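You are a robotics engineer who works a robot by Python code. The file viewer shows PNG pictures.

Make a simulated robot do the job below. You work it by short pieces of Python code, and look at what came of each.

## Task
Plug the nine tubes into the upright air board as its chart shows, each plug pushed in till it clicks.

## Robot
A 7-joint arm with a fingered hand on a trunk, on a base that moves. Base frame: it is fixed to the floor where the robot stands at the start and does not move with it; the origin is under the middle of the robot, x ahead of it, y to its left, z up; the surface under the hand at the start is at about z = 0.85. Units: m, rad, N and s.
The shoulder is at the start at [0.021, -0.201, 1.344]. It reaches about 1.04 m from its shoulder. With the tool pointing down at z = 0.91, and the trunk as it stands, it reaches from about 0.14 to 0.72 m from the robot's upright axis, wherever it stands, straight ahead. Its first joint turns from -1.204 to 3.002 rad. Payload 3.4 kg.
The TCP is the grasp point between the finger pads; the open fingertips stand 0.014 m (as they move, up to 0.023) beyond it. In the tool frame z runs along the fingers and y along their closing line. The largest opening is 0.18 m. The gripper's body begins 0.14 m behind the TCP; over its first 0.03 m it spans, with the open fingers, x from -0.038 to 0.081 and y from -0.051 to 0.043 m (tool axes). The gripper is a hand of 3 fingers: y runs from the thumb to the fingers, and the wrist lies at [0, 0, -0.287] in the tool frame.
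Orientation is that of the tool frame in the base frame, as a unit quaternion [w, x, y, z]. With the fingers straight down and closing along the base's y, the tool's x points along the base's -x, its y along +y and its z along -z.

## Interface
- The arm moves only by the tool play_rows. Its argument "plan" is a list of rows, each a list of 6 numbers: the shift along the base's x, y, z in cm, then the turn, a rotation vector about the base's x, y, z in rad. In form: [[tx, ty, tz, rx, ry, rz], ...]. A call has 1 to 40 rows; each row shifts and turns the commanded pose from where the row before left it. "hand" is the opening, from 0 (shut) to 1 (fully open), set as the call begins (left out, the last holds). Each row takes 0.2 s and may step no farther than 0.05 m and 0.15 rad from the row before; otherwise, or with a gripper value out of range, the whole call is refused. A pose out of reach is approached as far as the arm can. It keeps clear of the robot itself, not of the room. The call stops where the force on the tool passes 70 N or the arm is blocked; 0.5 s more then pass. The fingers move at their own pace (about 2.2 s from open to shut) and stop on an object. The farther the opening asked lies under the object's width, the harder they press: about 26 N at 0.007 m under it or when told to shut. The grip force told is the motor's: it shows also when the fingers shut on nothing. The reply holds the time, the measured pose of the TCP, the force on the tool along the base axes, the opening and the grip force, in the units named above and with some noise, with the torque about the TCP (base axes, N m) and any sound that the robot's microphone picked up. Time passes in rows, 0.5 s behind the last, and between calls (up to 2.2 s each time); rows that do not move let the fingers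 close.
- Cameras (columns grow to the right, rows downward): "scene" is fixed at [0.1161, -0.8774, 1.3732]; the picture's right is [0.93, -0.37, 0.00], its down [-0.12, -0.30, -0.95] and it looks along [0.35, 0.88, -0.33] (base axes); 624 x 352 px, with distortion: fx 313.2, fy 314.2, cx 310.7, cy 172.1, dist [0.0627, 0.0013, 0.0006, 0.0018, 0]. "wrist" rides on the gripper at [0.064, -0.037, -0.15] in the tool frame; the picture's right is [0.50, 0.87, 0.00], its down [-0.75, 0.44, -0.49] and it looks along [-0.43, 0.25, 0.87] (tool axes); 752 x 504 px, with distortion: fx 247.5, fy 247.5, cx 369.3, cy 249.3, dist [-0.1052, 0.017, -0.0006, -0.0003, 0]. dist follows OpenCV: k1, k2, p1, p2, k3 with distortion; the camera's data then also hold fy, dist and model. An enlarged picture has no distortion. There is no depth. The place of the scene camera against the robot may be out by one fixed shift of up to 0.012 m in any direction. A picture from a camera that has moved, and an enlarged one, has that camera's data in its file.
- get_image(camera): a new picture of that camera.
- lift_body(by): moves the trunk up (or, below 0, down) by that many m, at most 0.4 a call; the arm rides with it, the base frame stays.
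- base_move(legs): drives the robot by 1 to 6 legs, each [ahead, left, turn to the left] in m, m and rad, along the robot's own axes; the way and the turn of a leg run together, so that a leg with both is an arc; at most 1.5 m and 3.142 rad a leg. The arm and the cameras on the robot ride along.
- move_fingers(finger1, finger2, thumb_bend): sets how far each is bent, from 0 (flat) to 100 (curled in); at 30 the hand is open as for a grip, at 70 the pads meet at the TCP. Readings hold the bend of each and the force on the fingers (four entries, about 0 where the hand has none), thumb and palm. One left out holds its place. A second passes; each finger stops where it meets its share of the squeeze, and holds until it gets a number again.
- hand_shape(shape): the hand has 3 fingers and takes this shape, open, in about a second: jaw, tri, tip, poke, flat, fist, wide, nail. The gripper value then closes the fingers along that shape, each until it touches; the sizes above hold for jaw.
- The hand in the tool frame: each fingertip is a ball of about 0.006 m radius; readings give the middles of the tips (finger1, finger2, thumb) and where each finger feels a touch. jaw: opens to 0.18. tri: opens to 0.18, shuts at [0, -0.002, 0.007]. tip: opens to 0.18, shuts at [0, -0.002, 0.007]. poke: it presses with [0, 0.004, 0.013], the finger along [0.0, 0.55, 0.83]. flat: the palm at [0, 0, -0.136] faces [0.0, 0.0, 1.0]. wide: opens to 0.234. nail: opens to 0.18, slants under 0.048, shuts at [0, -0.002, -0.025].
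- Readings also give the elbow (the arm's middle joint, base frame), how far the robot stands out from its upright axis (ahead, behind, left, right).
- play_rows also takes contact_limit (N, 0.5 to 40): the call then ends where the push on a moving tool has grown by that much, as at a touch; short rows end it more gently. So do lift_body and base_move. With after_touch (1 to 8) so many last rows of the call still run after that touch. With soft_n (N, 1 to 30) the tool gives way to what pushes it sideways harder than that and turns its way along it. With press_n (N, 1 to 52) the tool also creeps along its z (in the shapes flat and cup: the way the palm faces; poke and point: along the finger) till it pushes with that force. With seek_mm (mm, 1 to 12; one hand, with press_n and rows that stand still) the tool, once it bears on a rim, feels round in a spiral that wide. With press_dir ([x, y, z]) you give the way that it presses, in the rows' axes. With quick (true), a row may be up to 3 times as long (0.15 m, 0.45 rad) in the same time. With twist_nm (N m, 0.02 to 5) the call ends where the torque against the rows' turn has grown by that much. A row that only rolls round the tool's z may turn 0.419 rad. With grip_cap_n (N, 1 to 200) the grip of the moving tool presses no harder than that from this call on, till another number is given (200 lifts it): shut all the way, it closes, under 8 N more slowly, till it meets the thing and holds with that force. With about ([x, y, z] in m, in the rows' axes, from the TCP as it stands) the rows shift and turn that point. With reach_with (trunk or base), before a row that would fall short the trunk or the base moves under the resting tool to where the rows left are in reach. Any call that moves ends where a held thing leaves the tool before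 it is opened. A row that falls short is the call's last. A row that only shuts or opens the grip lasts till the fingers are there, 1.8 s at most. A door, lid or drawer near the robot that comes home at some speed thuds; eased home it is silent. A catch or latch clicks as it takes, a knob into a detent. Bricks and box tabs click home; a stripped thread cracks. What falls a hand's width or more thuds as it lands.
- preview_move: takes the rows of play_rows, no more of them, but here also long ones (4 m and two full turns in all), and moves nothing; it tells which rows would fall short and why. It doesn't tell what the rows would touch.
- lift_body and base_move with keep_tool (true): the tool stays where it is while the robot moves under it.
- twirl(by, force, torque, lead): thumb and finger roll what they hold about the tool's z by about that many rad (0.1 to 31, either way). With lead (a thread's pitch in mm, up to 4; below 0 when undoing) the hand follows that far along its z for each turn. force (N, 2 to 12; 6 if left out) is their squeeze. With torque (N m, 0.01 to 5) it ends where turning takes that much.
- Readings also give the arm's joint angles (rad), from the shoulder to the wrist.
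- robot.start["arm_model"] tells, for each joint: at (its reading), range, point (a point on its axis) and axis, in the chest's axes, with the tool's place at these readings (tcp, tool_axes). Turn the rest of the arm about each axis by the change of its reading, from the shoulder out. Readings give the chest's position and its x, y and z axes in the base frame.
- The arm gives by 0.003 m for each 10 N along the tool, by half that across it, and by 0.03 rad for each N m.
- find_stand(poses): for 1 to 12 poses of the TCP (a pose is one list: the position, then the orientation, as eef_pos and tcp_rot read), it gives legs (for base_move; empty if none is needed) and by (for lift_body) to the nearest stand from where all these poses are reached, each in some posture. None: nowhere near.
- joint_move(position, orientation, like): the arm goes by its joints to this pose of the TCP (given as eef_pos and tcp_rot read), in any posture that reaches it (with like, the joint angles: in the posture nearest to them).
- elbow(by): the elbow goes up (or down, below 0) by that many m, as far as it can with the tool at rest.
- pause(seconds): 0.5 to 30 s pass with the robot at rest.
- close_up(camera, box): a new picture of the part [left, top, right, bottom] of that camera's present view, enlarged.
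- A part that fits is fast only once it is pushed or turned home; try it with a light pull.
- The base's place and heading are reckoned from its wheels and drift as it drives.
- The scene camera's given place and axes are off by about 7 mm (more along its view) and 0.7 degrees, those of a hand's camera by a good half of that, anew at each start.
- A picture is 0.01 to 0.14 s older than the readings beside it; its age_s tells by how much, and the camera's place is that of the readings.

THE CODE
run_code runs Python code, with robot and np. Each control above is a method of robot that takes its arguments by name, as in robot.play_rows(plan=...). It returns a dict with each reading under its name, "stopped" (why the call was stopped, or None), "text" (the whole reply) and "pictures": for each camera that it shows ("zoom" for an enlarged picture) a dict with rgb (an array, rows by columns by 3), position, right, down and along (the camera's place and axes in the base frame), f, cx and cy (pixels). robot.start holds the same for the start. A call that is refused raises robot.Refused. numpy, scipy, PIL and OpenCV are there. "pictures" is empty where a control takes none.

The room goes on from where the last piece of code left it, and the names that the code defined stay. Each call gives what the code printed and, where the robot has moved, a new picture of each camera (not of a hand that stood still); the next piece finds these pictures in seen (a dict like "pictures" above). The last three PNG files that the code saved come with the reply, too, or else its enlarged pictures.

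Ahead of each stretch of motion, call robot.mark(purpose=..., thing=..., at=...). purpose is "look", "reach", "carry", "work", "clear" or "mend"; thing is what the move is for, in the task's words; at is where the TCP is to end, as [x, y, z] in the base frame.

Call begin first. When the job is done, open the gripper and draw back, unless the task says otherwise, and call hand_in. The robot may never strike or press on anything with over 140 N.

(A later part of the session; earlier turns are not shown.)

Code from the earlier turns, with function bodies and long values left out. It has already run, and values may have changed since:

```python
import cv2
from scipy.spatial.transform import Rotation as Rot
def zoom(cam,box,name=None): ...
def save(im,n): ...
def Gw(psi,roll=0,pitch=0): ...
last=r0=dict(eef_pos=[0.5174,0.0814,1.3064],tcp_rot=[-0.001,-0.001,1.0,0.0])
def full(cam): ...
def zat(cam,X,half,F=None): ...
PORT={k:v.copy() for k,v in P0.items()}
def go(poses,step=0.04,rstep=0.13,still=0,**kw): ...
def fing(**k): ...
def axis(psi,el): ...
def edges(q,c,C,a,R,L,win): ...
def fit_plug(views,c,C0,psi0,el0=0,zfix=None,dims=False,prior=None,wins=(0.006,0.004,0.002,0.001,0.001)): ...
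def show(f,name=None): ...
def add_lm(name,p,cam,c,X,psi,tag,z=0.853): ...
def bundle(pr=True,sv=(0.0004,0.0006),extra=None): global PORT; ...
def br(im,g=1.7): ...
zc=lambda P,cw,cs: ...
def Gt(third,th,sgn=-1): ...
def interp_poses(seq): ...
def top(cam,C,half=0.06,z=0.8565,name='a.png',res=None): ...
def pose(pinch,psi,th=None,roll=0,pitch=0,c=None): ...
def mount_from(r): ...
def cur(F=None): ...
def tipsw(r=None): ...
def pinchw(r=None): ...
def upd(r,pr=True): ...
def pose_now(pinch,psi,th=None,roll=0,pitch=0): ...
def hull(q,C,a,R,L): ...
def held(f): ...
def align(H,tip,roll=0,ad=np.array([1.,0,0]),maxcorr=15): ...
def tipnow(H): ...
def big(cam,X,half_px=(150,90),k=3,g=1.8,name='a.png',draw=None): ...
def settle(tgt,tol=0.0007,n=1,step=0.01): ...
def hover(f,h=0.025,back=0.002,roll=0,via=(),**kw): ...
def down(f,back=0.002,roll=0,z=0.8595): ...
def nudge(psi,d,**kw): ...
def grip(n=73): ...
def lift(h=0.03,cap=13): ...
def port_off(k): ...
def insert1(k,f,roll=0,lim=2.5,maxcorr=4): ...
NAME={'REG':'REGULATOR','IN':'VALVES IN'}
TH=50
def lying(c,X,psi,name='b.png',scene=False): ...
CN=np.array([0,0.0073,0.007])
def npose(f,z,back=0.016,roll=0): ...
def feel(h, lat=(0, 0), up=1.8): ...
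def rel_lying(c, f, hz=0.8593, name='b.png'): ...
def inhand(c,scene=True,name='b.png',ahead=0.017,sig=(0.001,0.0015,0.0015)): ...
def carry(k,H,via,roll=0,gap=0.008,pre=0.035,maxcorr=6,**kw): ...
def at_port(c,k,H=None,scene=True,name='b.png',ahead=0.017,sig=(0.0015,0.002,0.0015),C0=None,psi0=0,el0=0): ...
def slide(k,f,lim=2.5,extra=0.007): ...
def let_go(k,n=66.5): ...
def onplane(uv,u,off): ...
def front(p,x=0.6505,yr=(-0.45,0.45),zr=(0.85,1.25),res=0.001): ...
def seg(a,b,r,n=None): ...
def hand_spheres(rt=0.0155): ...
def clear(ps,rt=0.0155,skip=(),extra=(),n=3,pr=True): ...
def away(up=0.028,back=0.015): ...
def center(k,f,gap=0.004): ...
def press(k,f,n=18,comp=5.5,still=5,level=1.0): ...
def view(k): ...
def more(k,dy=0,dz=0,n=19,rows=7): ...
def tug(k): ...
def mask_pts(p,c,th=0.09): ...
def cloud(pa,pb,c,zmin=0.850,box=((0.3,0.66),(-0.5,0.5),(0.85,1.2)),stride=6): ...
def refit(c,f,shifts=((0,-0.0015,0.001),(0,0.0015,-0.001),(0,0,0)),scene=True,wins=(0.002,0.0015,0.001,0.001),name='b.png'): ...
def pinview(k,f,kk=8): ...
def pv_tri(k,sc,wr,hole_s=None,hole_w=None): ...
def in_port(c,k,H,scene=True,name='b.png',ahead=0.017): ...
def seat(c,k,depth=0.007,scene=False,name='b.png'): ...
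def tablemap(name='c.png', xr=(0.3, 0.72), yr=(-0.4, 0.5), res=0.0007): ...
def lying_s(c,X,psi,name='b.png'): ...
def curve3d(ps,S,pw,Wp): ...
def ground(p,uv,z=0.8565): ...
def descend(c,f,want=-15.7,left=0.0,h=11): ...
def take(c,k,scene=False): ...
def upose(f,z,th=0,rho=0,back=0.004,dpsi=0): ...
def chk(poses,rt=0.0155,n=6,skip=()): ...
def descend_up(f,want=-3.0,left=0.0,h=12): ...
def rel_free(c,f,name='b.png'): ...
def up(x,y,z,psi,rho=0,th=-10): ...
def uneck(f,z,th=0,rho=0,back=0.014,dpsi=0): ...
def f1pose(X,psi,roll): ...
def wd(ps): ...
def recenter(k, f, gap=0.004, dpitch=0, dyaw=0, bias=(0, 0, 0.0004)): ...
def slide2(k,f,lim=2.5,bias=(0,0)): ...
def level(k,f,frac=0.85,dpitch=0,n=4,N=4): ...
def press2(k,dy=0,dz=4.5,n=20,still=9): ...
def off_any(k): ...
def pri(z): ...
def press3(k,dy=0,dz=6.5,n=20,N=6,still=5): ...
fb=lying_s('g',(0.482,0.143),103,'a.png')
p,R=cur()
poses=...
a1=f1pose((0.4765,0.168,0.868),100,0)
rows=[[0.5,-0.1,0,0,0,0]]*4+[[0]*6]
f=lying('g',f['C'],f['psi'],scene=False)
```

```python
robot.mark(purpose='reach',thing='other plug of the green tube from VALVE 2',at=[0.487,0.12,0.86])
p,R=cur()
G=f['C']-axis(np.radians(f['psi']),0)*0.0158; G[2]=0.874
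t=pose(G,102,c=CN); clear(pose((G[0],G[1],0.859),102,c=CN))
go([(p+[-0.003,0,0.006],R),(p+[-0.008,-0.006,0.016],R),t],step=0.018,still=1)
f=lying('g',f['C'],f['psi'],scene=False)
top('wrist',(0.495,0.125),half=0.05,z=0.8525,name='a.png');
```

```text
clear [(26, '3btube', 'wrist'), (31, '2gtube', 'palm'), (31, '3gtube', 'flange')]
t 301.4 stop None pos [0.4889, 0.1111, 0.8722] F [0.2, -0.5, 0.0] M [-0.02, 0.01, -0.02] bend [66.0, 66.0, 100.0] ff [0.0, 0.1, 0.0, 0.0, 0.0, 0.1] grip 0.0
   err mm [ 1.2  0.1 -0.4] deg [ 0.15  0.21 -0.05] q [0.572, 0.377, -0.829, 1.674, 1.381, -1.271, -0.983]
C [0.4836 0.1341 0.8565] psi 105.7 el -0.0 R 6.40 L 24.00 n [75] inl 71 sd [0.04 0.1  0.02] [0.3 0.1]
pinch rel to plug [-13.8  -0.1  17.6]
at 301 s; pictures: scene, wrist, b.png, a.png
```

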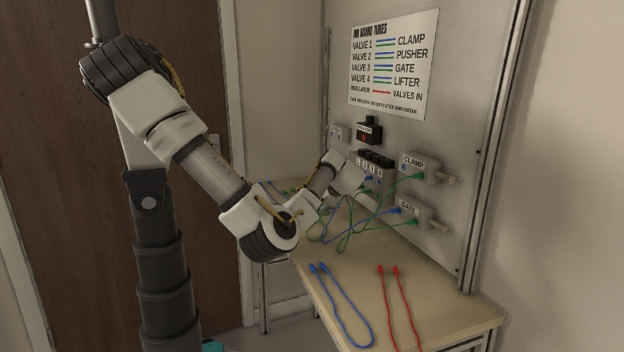

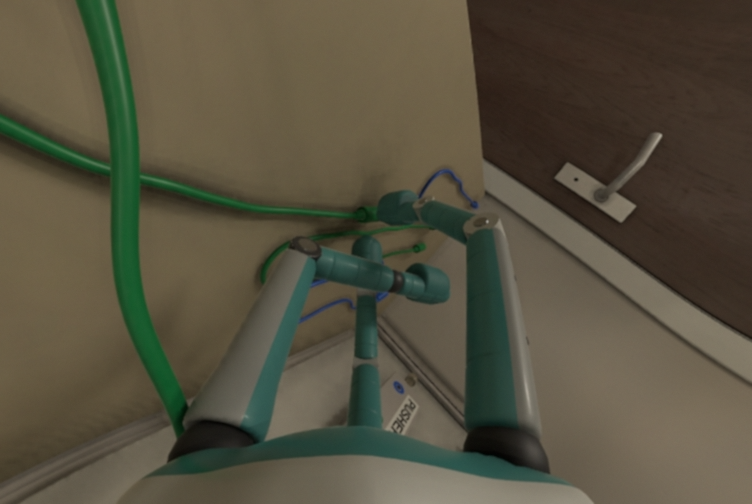

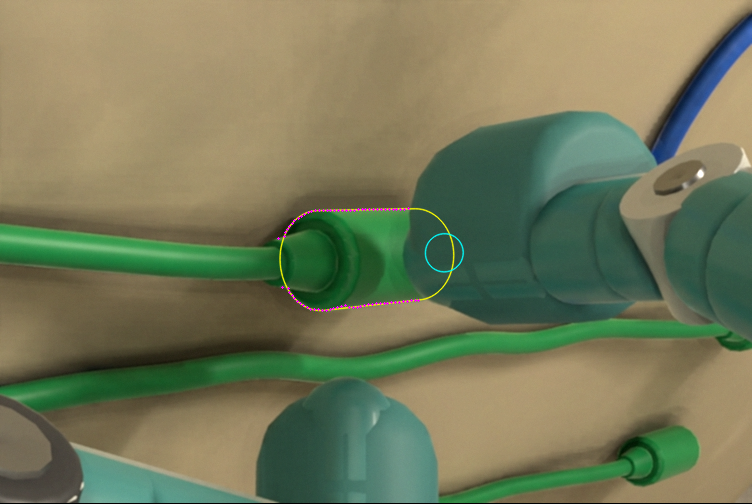

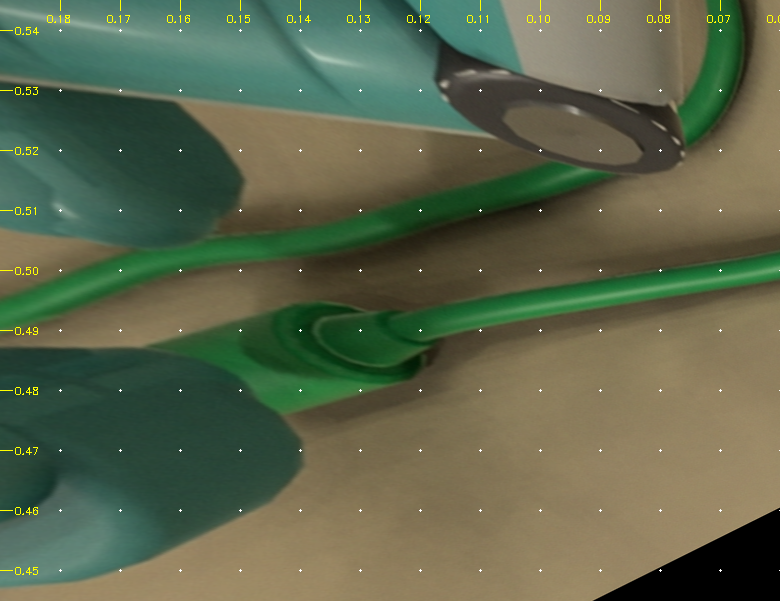

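```python
e=descend('g',f,want=-15.3,left=0.5,h=9)
```

```text
t 302.1 stop None pos [0.4899, 0.1101, 0.8623] F [0.7, -0.1, -0.7] M [-0.01, -0.01, 0.0] bend [66.0, 66.0, 100.0] ff [0.0, 0.1, 0.1, 0.1, 0.0, 0.0] grip 0.1
   now [-15.9  -0.2   8.6]
t 305.6 stop stopped in row 12: the held thing left the tool; the commanded pose is now the measured one pos [0.4893, 0.1092, 0.8581] F [0.4, -0.2, -0.5] M [-0.02, -0.01, -0.02] bend [66.0, 66.0, 100.0] ff [0.0, 0.0, 0.1, 0.1, 0.1, 0.1] grip 0.0
   extra {'a touch in row 9; it went on from row 12': '', 'stopped in row 12': 'the held thing left the tool; the commanded pose is now the measured one'}
   tips [[0.0133, 0.0083, 0.0065], [-0.0129, 0.0082, 0.007]] [0.8595 0.8592]
C [0.4817 0.1329 0.8565] psi 106.6 el -0.1 R 6.39 L 24.00 n [70] inl 59 sd [0.04 0.11 0.02] [0.3 0.1]
   pinch rel to plug [-13.5  -1.3   2.8] yaw diff -1.0
at 306 s; pictures: scene, wrist, b.png
```

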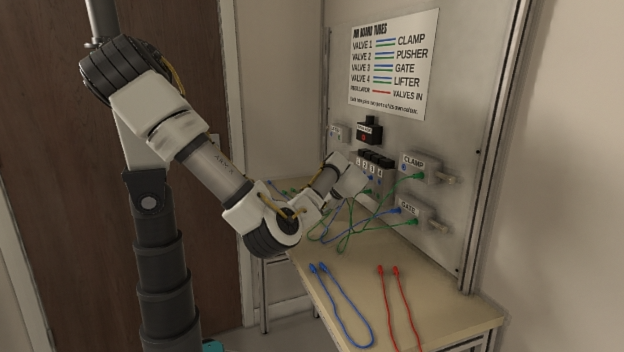

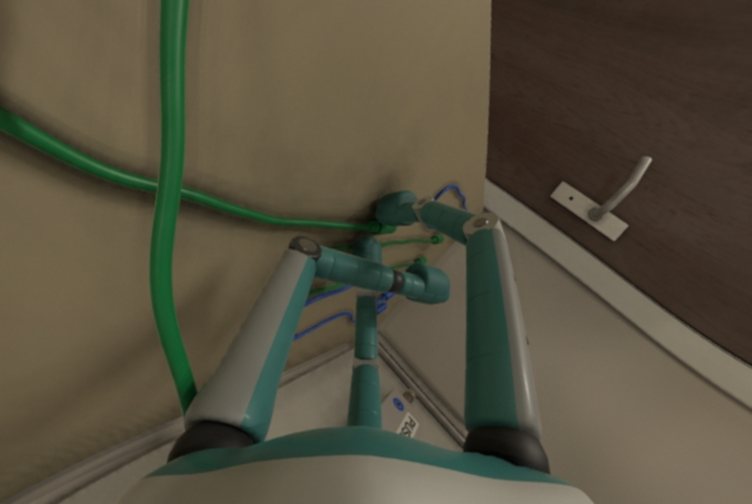

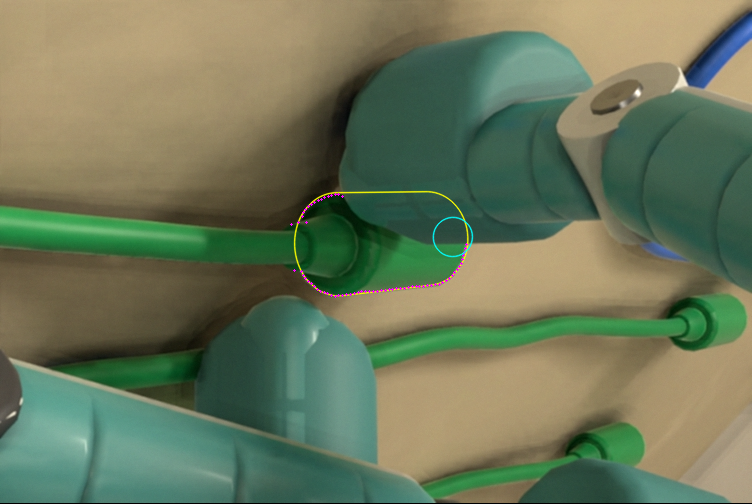

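```python
Fs_=[full('wrist') for _ in range(3)]; Zs_=[zat('wrist',f['C'],0.025) for _ in range(3)]
print(np.array([x['position'] for x in Fs_+Zs_]).round(4)); print(np.array([x['along'] for x in Fs_+Zs_]).round(4))
nudge(105,[-0.8,1.2,0])
k='Pg'
f=take('g',k); H=f['H']
via=[(0.485,0.17,0.93,85),(0.51,0.195,0.975,40),(0.55,0.197,0.98,10)]
st=align(H,PORT[k]-[0.009,0,0],0,maxcorr=8); chk([pose(v[:3],v[3]) for v in via]+[st],rt=0.0095)
```

```text
[[ 0.4656 -0.0398  0.9253]
 [ 0.4656 -0.0398  0.9253]
 [ 0.4656 -0.0398  0.9253]
 [ 0.4656 -0.0398  0.9253]
 [ 0.4656 -0.0398  0.9253]
 [ 0.4656 -0.0398  0.9253]]
[[ 0.1879  0.9091 -0.372 ]
 [ 0.1879  0.9091 -0.372 ]
 [ 0.1879  0.9091 -0.372 ]
 [ 0.1879  0.9091 -0.372 ]
 [ 0.1879  0.9091 -0.372 ]
 [ 0.1879  0.9091 -0.372 ]]
t 306.1 stop None pos [0.4877, 0.1076, 0.8569] F [0.1, 0.4, 0.0] M [-0.01, -0.02, -0.01] bend [66.0, 66.0, 100.0] ff [0.1, 0.0, 0.0, 0.0, 0.0, 0.0] grip 0.0
t 307.1 stop None pos [0.487, 0.1085, 0.8583] F [-0.35, 0.67, 2.4] M [0.06, 0.01, -0.05] bend [69.0, 69.0, 100.0] ff [6.4, 5.6, 0.0, 0.0, 0.0, 0.0] grip 6.2
   extra {'touch': [[0.0071, 0.0045, 0.0126], [-0.0075, 0.0051, 0.0124], None]}
   tips [[0.0077, 0.0038, 0.0056], [-0.0093, 0.0042, 0.0059]] [0.8581 0.8582]
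t 308.4 stop None pos [0.4877, 0.1066, 0.8813] F [0.5, -0.1, -0.4] M [-0.03, -0.02, 0.01] bend [70.0, 69.0, 100.0] ff [4.2, 4.1, 0.0, 0.0, 0.1, 0.0] grip 4.4
   extra {'touch': [[0.0058, 0.0035, 0.0118], [-0.0053, 0.004, 0.01], None]}
   tips [[0.0072, 0.0, 0.005], [-0.0091, 0.0022, 0.0057]]
t 309.3 stop None pos [0.4878, 0.107, 0.8814] F [0.02, -0.02, -0.23] M [-0.01, 0.0, 0.02] bend [70.0, 69.0, 100.0] ff [5.3, 5.2, 0.1, 0.1, 0.0, 0.0] grip 5.3
   extra {'touch': [[0.0029, 0.0045, 0.0061], [-0.0025, 0.006, 0.0053], None]}
   tips [[0.007, 0.0011, 0.0047], [-0.0071, 0.0064, 0.0056]] [0.8809 0.8844]
C [0.478  0.127  0.8837] psi 124.8 el 10.9 R 6.40 L 24.00 n [26] inl 16 sd [0.55 1.9  1.02] [5.2 4.2]
   neck rel to pinch mm [-1.1 -0.4 -2.2] yaw 19.2 pitch 11.1
   min clearance per leg [31, 91, 89, 32]
   every row is in reach
at 309 s; pictures: scene, wrist, b.png
```

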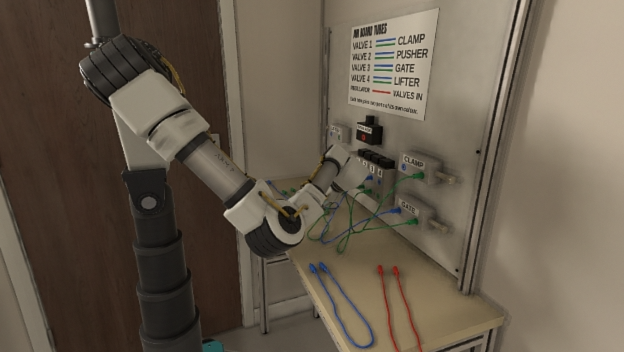

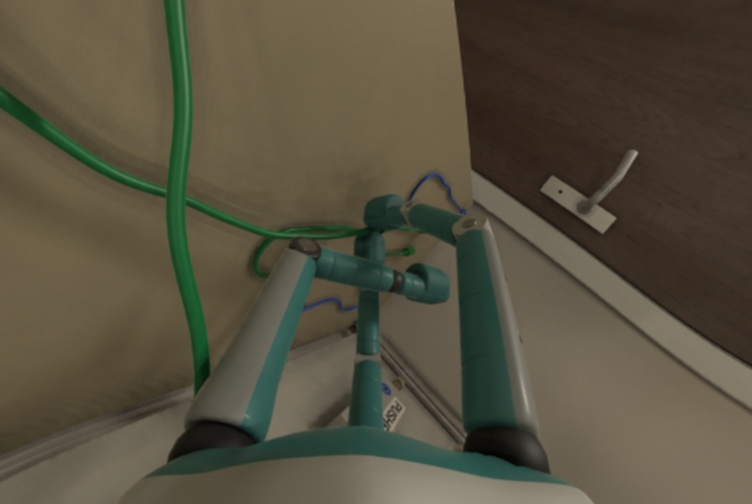

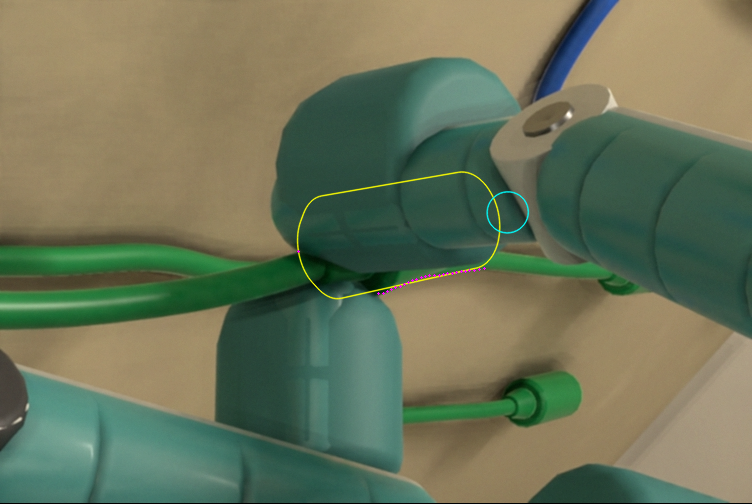

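```python
robot.mark(purpose='mend',thing='green plug, pinch it square',at=[0.487,0.108,0.858])
upd(robot.play_rows(plan=[[0,0,-0.9,0,0,0],[0,0,-0.9,0,0,0],[0,0,-0.35,0,0,0]]))
fing(finger1=66.5,finger2=66.5)
f=lying('g',(0.481,0.131),112,scene=False); print(last['fingertips'])
```

```text
t 310.4 stop None pos [0.4873, 0.1076, 0.861] F [-1.0, 0.6, 0.0] M [-0.03, -0.01, 0.01] bend [70.0, 69.0, 100.0] ff [5.3, 5.3, 0.0, 0.0, 0.1, 0.1] grip 5.5
   extra {'touch': [[0.003, 0.0042, 0.006], [-0.003, 0.0066, 0.007], None]}
t 311.4 stop None pos [0.4872, 0.1074, 0.8611] F [0.03, -0.35, -0.25] M [0.01, -0.02, 0.05] bend [66.0, 66.0, 100.0] ff [0.1, 0.0, 0.0, 0.0, 0.1, 0.0] grip 0.0
C [0.4791 0.1328 0.8565] psi 116.2 el 0.0 R 6.39 L 24.00 n [64] inl 59 sd [0.06 0.11 0.02] [0.4 0.1]
pinch rel to plug [-16.9   1.4   6.5]
[[0.0144, 0.0067, 0.0068], [-0.0147, 0.0081, 0.0067], [0.0002, 0.054, -0.0384]]
at 311 s; pictures: scene, wrist, b.png
```

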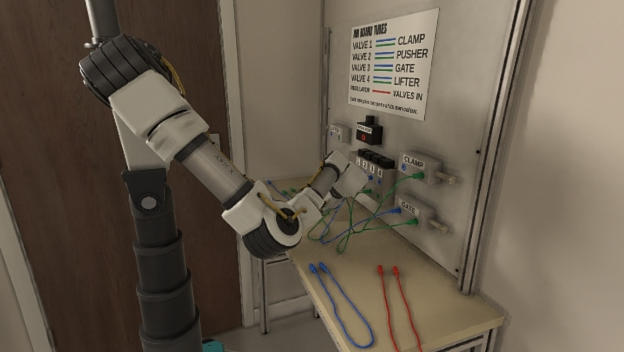

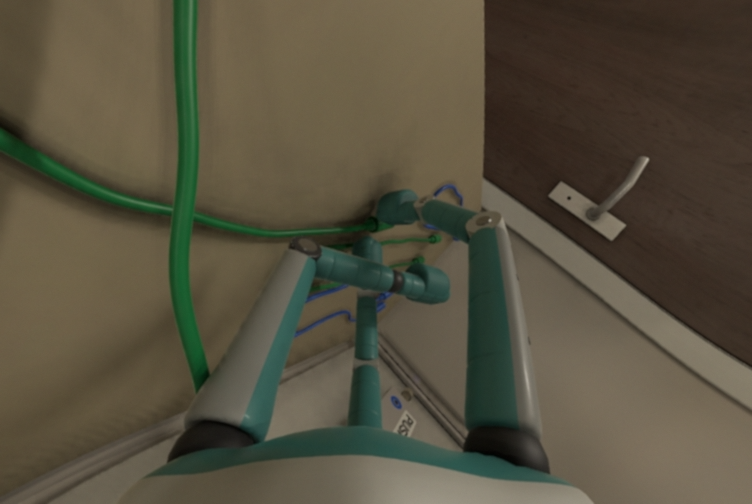

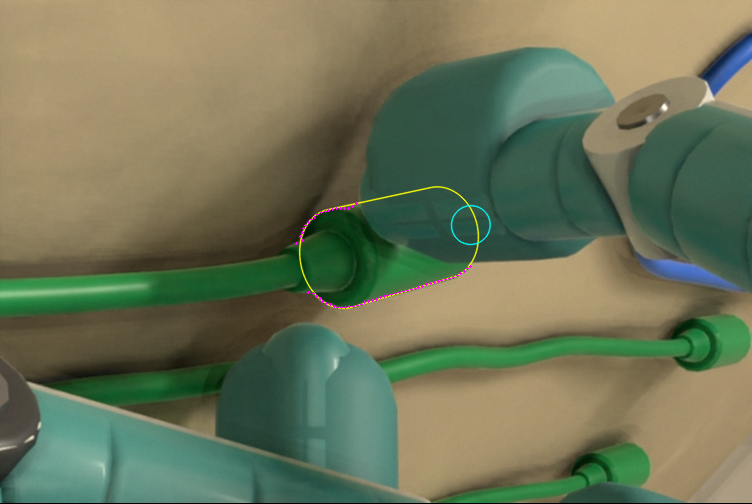

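```python
G=f['C']-axis(np.radians(f['psi']),0)*0.0158; G[2]=0.8595
for ps_ in (106,110,113,116):
    for r_ in (0,-4,-7):
        print(ps_,r_,end=''); clear(pose(G,ps_,roll=r_,c=CN))
a=zoom('scene',[290,135,400,225]); save(cv2.resize(br(a['rgb'],1.5),None,fx=2,fy=2,interpolation=cv2.INTER_CUBIC),'a.png')
```

```text
106 0   clear [(15, '3btube', 'wrist'), (21, '3gtube', 'flange'), (22, '2gtube', 'palm')]
106 -4   clear [(25, '3btube', 'wrist'), (29, '3gtube', 'flange'), (30, '2gtube', 'palm')]
106 -7   clear [(33, '3btube', 'wrist'), (35, '2gtube', 'palm'), (35, '3gtube', 'flange')]
110 0   clear [(2, '3btube', 'flange'), (11, '3gtube', 'flange'), (13, '2gtube', 'palm')]
110 -4   clear [(12, '3btube', 'wrist'), (19, '3gtube', 'flange'), (20, '2gtube', 'palm')]
110 -7   clear [(20, '3btube', 'wrist'), (24, '3gtube', 'flange'), (26, '2gtube', 'palm')]
113 0   clear [(-8, '3btube', 'flange'), (4, '3gtube', 'flange'), (5, '2gtube', 'palm')]
113 -4   clear [(3, '3btube', 'wrist'), (11, '3gtube', 'flange'), (13, '2gtube', 'palm')]
113 -7   clear [(10, '3btube', 'wrist'), (17, '3gtube', 'flange'), (18, '2gtube', 'palm')]
116 0   clear [(-18, '3btube', 'flange'), (-3, '3bplug', 'wrist'), (-2, '2gtube', 'palm')]
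116 -4   clear [(-7, '3btube', 'flange'), (4, '3gtube', 'flange'), (6, '2gtube', 'palm')]
116 -7   clear [(1, '3btube', 'flange'), (9, '3gtube', 'flange'), (11, '2gtube', 'palm')]
at 311 s; pictures: a.png
```

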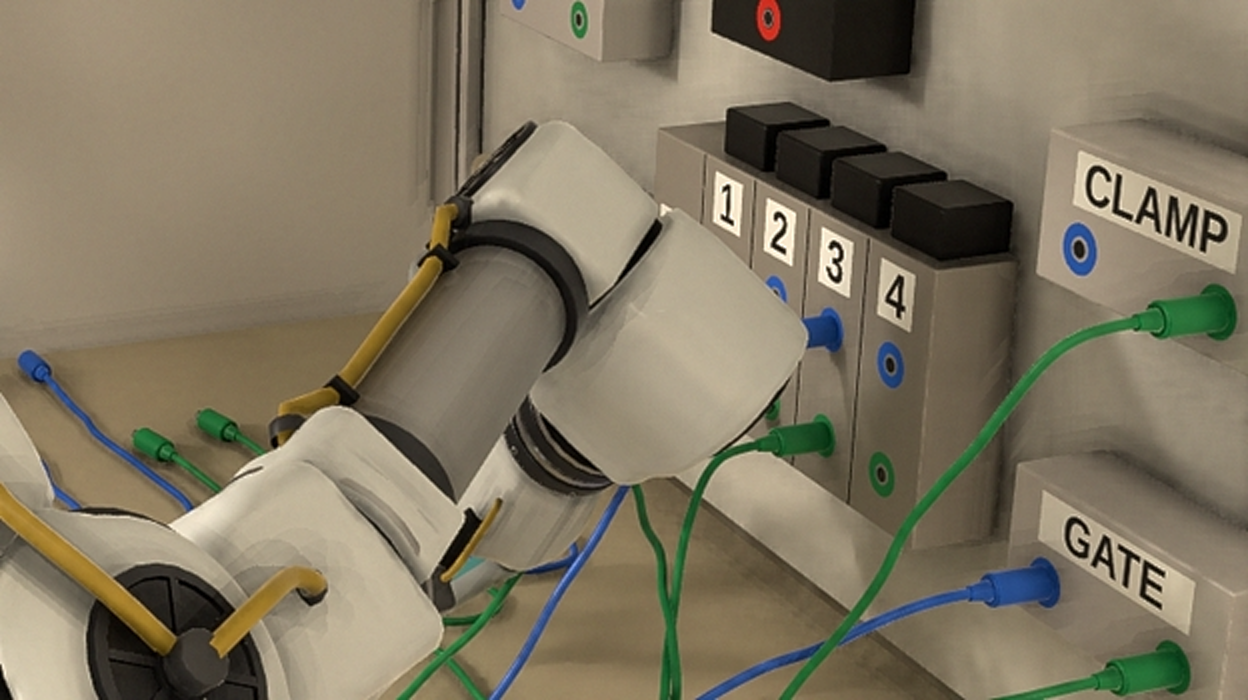

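```python
G=f['C']-axis(np.radians(f['psi']),0)*0.0155; G[2]=0.8635
t=pose(G,110,roll=-3,c=CN)
go([t],step=0.01,rstep=0.05,still=0)
feel((tipsw()[:2,2].min()-0.8575)*1000,up=1.6)
e=rel_lying('g',f)
```

```text
t 312.5 stop None pos [0.4901, 0.111, 0.8607] F [-1.0, -0.3, 0.5] M [-0.02, 0.01, -0.06] bend [66.0, 66.0, 100.0] ff [0.0, 0.0, 0.1, 0.0, 0.0, 0.0] grip 0.0
   err mm [ 1.2  1.  -1.6] deg [-0.18  0.15  0.05] q [0.62, 0.346, -0.848, 1.573, 1.44, -1.326, -1.171]
t 315.4 stop None pos [0.4894, 0.109, 0.857] F [-1.0, -0.2, 0.6] M [-0.01, 0.0, -0.03] bend [66.0, 66.0, 100.0] ff [0.2, 0.1, 0.0, 0.1, 0.0, 0.0] grip 0.2
   extra {'a touch in row 8; it went on from row 11': ''}
   tips [[0.0132, 0.0055, 0.0062], [-0.0133, 0.0067, 0.0069]] [0.8582 0.86  ]
C [0.4801 0.133  0.8563] psi 116.4 el 0.1 R 6.40 L 24.00 n [66] inl 63 sd [0.05 0.1  0.02] [0.3 0.1]
   pinch rel to plug [-18.2   0.3   2.8] yaw diff -6.4
at 315 s; pictures: scene, wrist, b.png
```

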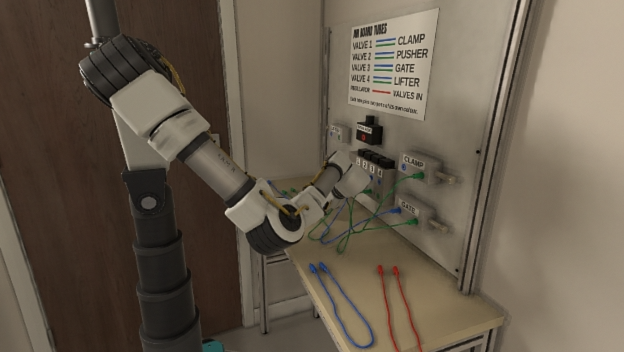

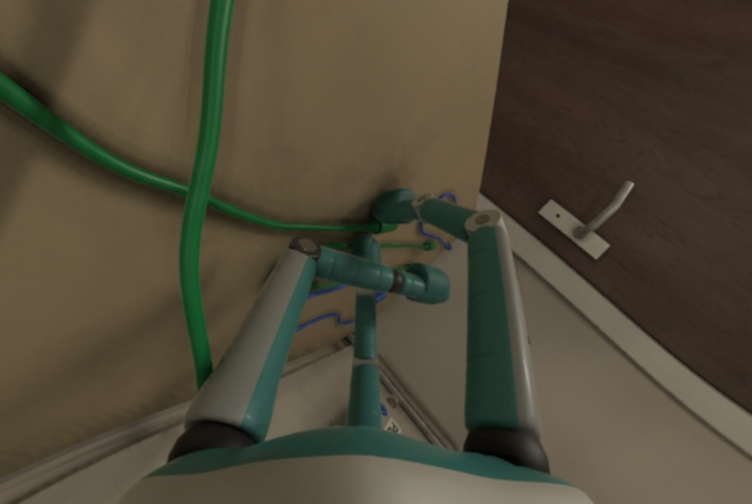

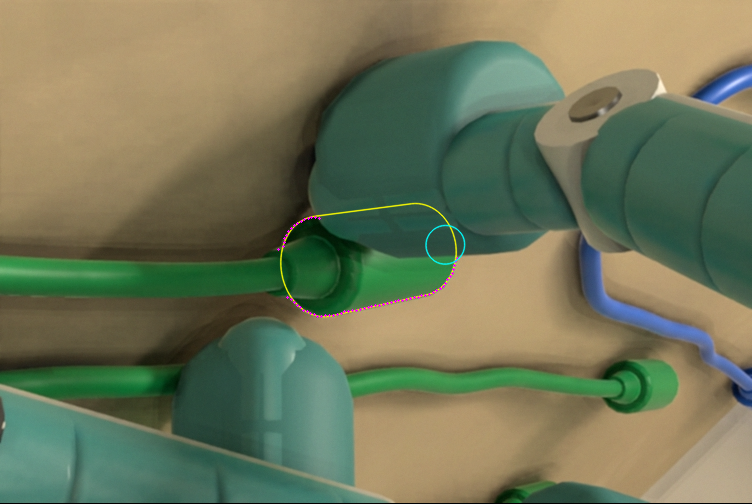

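```python
def rel_lying(c,f,hz=0.8593,name='b.png'):
    p,R=cur(); pw=p+R@np.array([0,0.0078,0.0072]); X=f['C'].copy(); z=0.8565+(pw[2]-hz); X[2]=z
    g=fit_plug([(zat('wrist',X,0.025),'wrist')],c,X,f['psi'],zfix=z); show(g,name)
    a=R@Gt('th',TH)[:,0]
    e=Gw(g['psi']).T@(pw-g['C'])*1000; print('   pinch rel to plug',e.round(1),'pinch z %.4f'%pw[2],'yaw diff %.1f'%(np.degrees(np.arctan2(a[1],a[0]))-g['psi'])); return e
e=rel_lying('g',f)
```

```text
C [0.48   0.1307 0.8572] psi 116.1 el -0.0 R 6.40 L 24.00 n [66] inl 60 sd [0.05 0.1  0.02] [0.3 0.1]
   pinch rel to plug [-14.7  -1.    2.8] pinch z 0.8600 yaw diff -6.2
at 315 s; pictures: b.png
```

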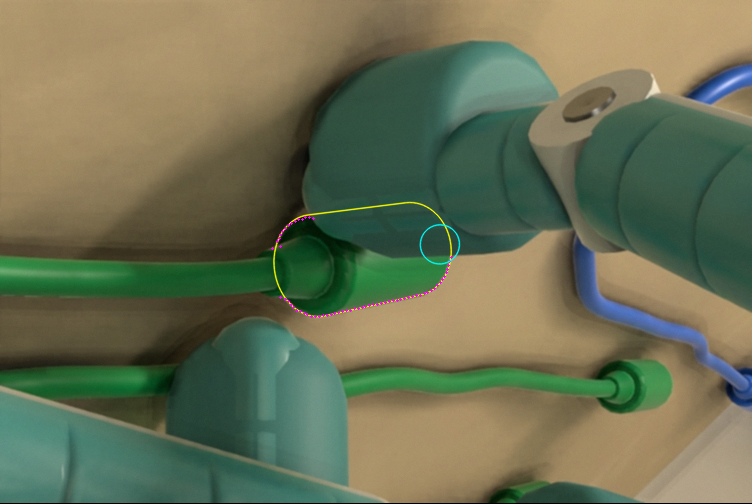

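```python
def take(c,k,scene=False,thr=4.2):
    ok=grip(73)
    if not ok: print('no grip'); return None
    robot.mark(purpose='carry',thing={'b':'blue','g':'green','r':'red'}[c]+' tube plug to port '+NAME[k],at=[float(x) for x in PORT[k]-[0.04,0,0]])
    if not lift(0.025,cap=12): print('lost'); return None
    if min(last['finger forces'][:2])<thr: grip(73)
    return inhand(c,scene=scene)
f=take('g',k); H=f['H']
```

```text
t 316.4 stop None pos [0.4892, 0.1111, 0.8591] F [-0.61, 0.63, 1.72] M [0.0, -0.02, -0.05] bend [69.0, 69.0, 100.0] ff [6.1, 4.6, 0.1, 0.0, 0.1, 0.0] grip 5.6
   extra {'touch': [[0.007, 0.0052, 0.0128], [-0.0045, 0.0051, 0.0105], None]}
   tips [[0.0078, 0.0039, 0.0063], [-0.0093, 0.0025, 0.0059]] [0.8569 0.8569]
t 317.7 stop None pos [0.4897, 0.1093, 0.8826] F [0.5, 0.4, -0.8] M [0.0, 0.01, 0.0] bend [69.0, 70.0, 100.0] ff [4.4, 4.5, 0.1, 0.0, 0.0, 0.0] grip 4.5
   extra {'touch': [[0.0062, 0.0036, 0.0121], [-0.0046, 0.0043, 0.0107], None]}
   tips [[0.0092, 0.0013, 0.0063], [-0.0083, 0.0018, 0.0049]]
C [0.4819 0.1318 0.8785] psi 104.1 el 1.5 R 6.40 L 24.00 n [32] inl 23 sd [0.12 1.15 0.49] [0.7 0.7]
   neck rel to pinch mm [ 1.9  2.1 -2.2] yaw -5.9 pitch 1.3
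at 318 s; pictures: scene, wrist, b.png
```

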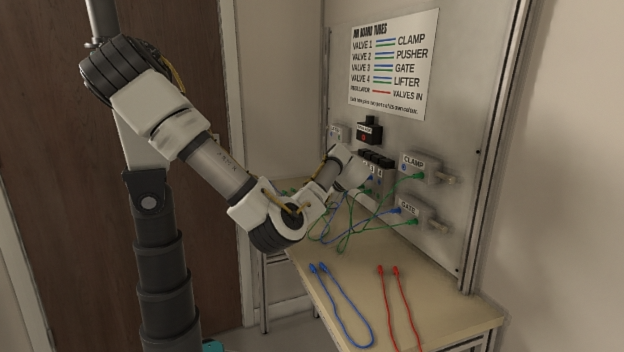

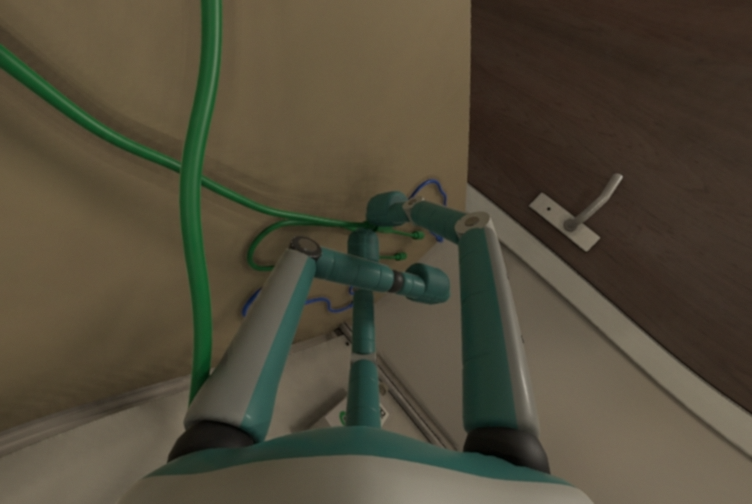

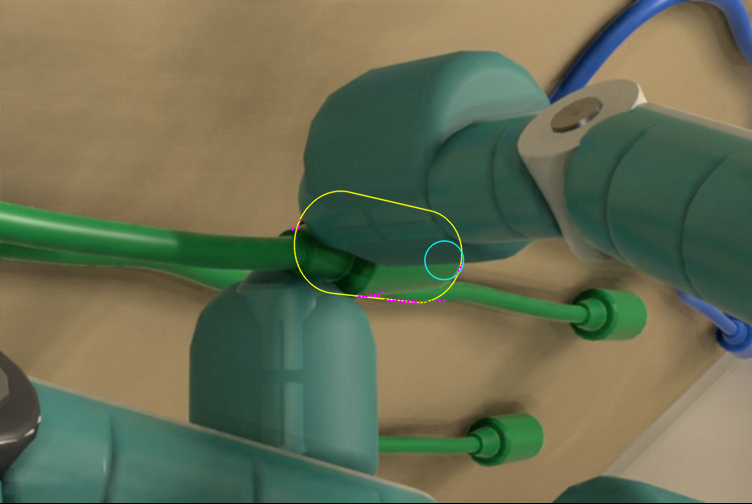

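```python
def Hnom(yaw=0,pitch=9):
    Gt_=Gt('th',TH); a=Gt_@axis(np.radians(yaw),np.radians(pitch)); N=np.array([0,0.003,0.006])+Gt_@np.array([0.0005,0,-0.002])
    return dict(a=a,C=N+a*0.017,tip=N+a*0.039)
H=Hnom(1,8)
if carry(k,H,via,gap=0.010,maxcorr=8):
    f=at_port('g',k,H,scene=True); pinview(k,f)
```

```text
t 322.6 stop None pos [0.5937, 0.1974, 0.979] F [-0.6, -0.2, 0.8] M [-0.04, 0.01, 0.01] bend [70.0, 70.0, 100.0] ff [4.3, 4.4, 0.0, 0.1, 0.0, 0.1] grip 4.6
   extra {'touch': [[0.0068, 0.0025, 0.0132], [-0.0048, 0.0041, 0.0108], None]}
   err mm [-3.5  1.7  1.1] deg [-0.06 -0.06  0.29] q [0.496, -0.3, -1.004, 1.503, -0.374, -1.625, 0.976]
   tips [[0.0089, -0.0006, 0.0063], [-0.0083, 0.0018, 0.0049]] elbow [0.2088, -0.0599, 1.0368]
   view offset mm [0.  1.2 0.4] ['Pb', 'Lb', '1g']
C [0.614  0.2005 0.9723] psi 3.0 el -1.9 R 6.40 L 24.00 n [34, 39] inl 59 sd [0.05 0.12 0.14] [0.9 0.9]
   neck rel to pinch [ 2.7  1.2 -2. ] tip - port mm [-13.4   4.1  -2.3]
split at 720
at 323 s; pictures: scene, wrist, b.png, a.png
```

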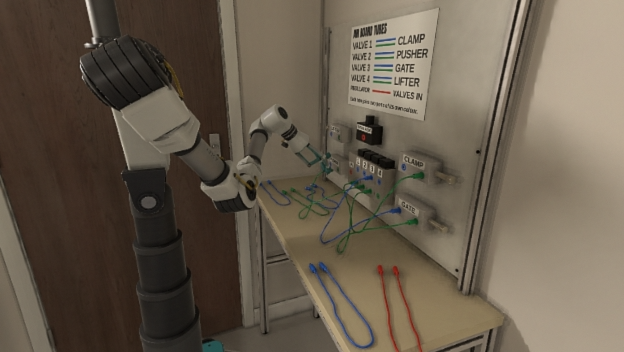

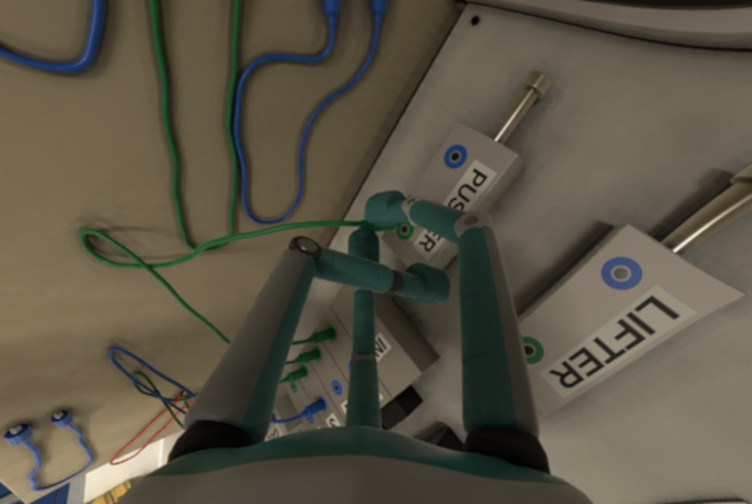

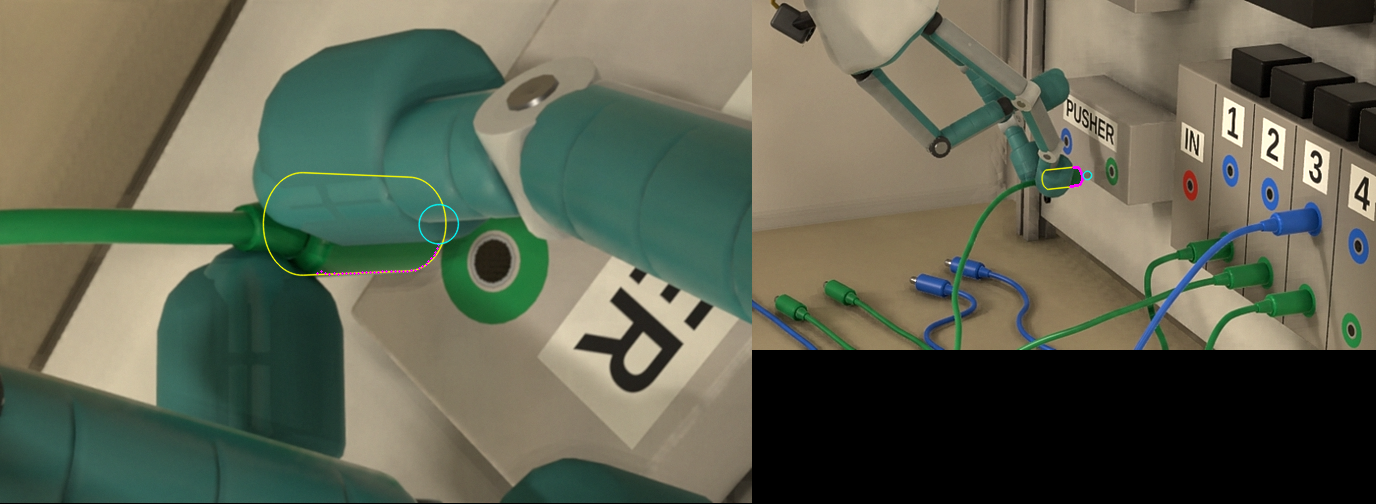

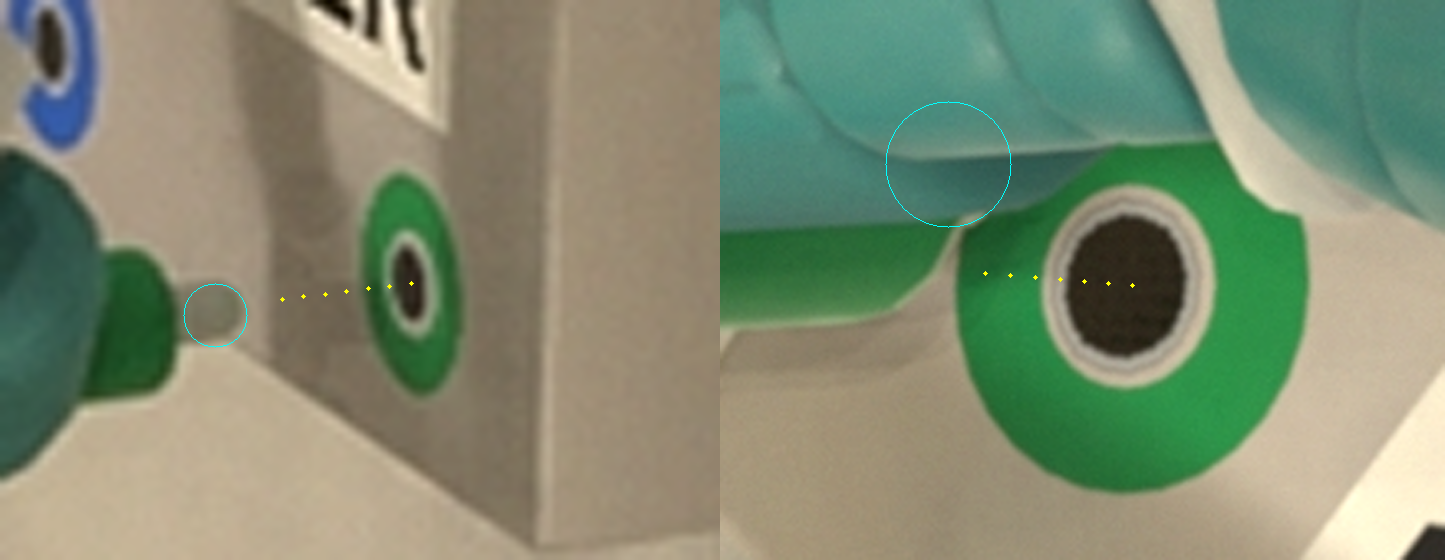

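```python
robot.mark(purpose='work',thing='plug into port '+NAME[k],at=[float(x) for x in PORT[k]-[0.03,0,0]])
H=f['H']; recenter(k,f,gap=0.004,dpitch=-2.0,dyaw=0,bias=(0,0,0))
f=at_port('g',k,H,scene=True); pinview(k,f)
```

```text
t 323.5 stop None pos [0.601, 0.1928, 0.98] F [-0.1, 0.8, 0.7] M [0.0, -0.01, -0.01] bend [70.0, 70.0, 100.0] ff [4.4, 4.4, 0.0, 0.1, 0.0, 0.0] grip 4.6
   extra {'touch': [[0.0062, 0.0028, 0.0132], [-0.0053, 0.0042, 0.0111], None]}
   view offset mm [ 0.   1.1 -0.2] ['Pb', 'Lb', '1g']
C [0.6228 0.1954 0.9731] psi 5.7 el 3.0 R 6.40 L 24.00 n [34, 38] inl 64 sd [0.05 0.12 0.14] [0.9 1. ]
   neck rel to pinch [ 1.2  0.3 -3.1] tip - port mm [-4.8  0.   0.4]
split at 720
at 323 s; pictures: scene, wrist, b.png, a.png
```

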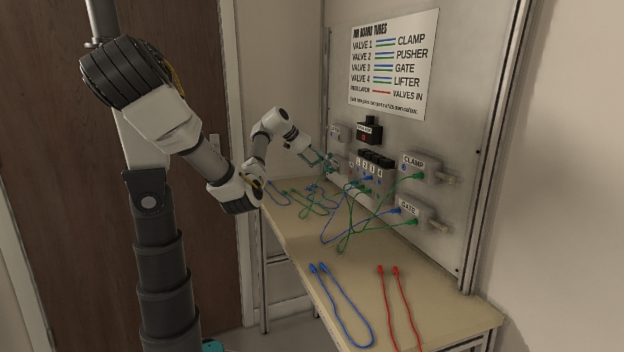

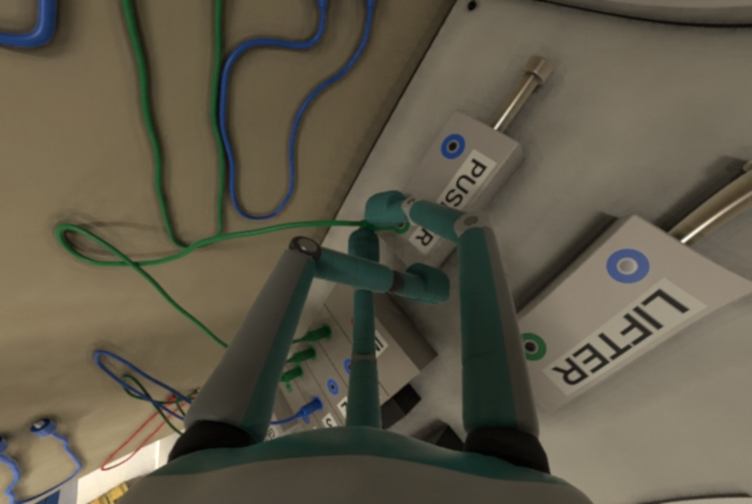

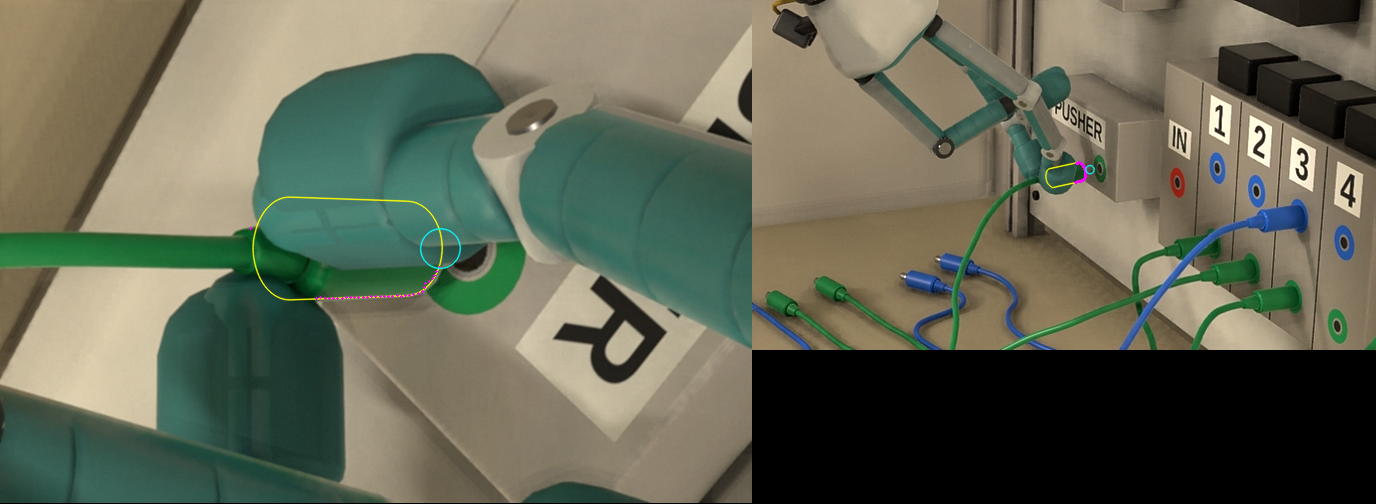

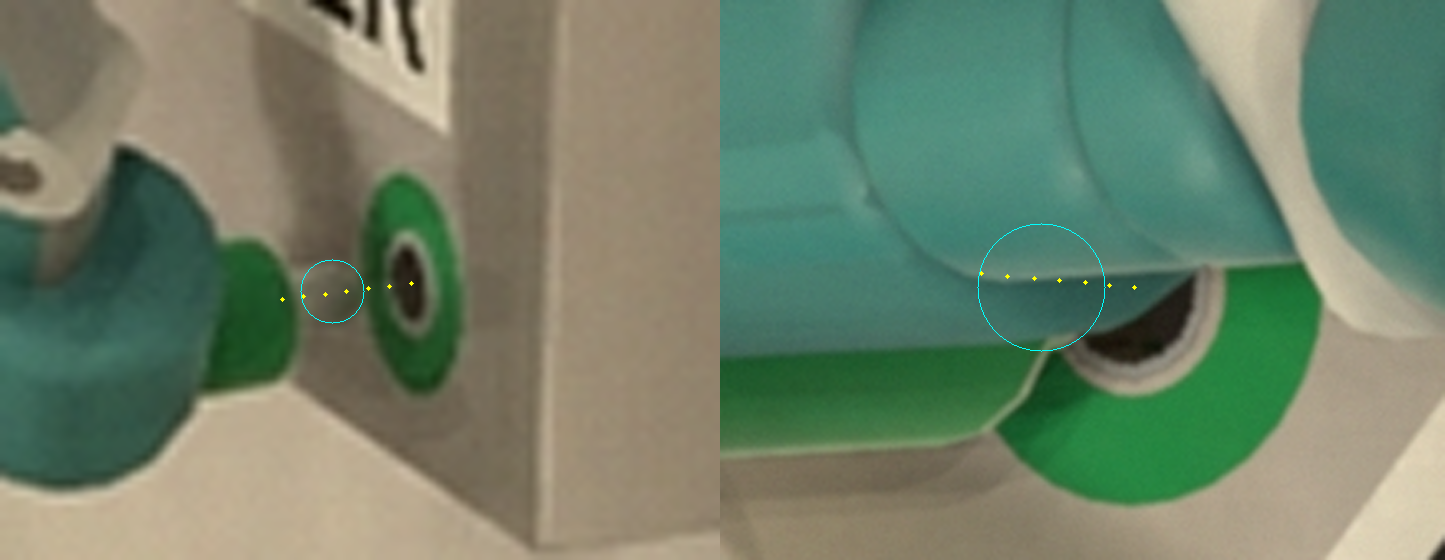

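```python
H=f['H']; slide2(k,f,bias=(0,0.9))
f=in_port('g',k,H); pinview(k,f); print((pinchw()-f['d']-PORT[k])*1000)
def hypr(): p,R=cur(); print('hand yaw,pitch,roll',Rot.from_matrix(R@Gt('th',TH)).as_euler('ZYX',degrees=True).round(1))
hypr()
```

```text
t 325.2 stop stopped in row 6: the force on the tool changed by as much as was asked; the commanded pose now lies on the row's line, as far along as the tool got pos [0.6098, 0.1935, 0.9796] F [-0.8, -0.6, 0.5] M [0.02, -0.02, -0.02] bend [70.0, 70.0, 100.0] ff [4.5, 5.4, 0.0, 0.0, 0.0, 0.0] grip 5.1
   extra {'touch': [[0.0062, 0.0024, 0.012], [-0.005, 0.003, 0.0094], None], 'stopped in row 6': "the force on the tool changed by as much as was asked; the commanded pose now lies on the row's line, as far along as the tool got"}
   tips [[0.0082, -0.0007, 0.0051], [-0.0083, 0.0018, 0.0049]]
   view offset mm [ 0.   1.5 -0.3] ['Pb', 'Lb', '1g']
C [0.6302 0.1949 0.9727] psi 7.5 el 4.3 R 6.40 L 24.00 n [29, 29] inl 44 sd [0.07 0.1  0.11] [0.7 0.7]
   neck rel to pinch [ 1.4 -0.3 -4.5] tip - port mm [2.5 0.3 0.5]
split at 720
[-36.9685  -4.4479   2.1877]
hand yaw,pitch,roll [-0.8  5.9 -0.3]
at 325 s; pictures: scene, wrist, b.png, a.png
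```

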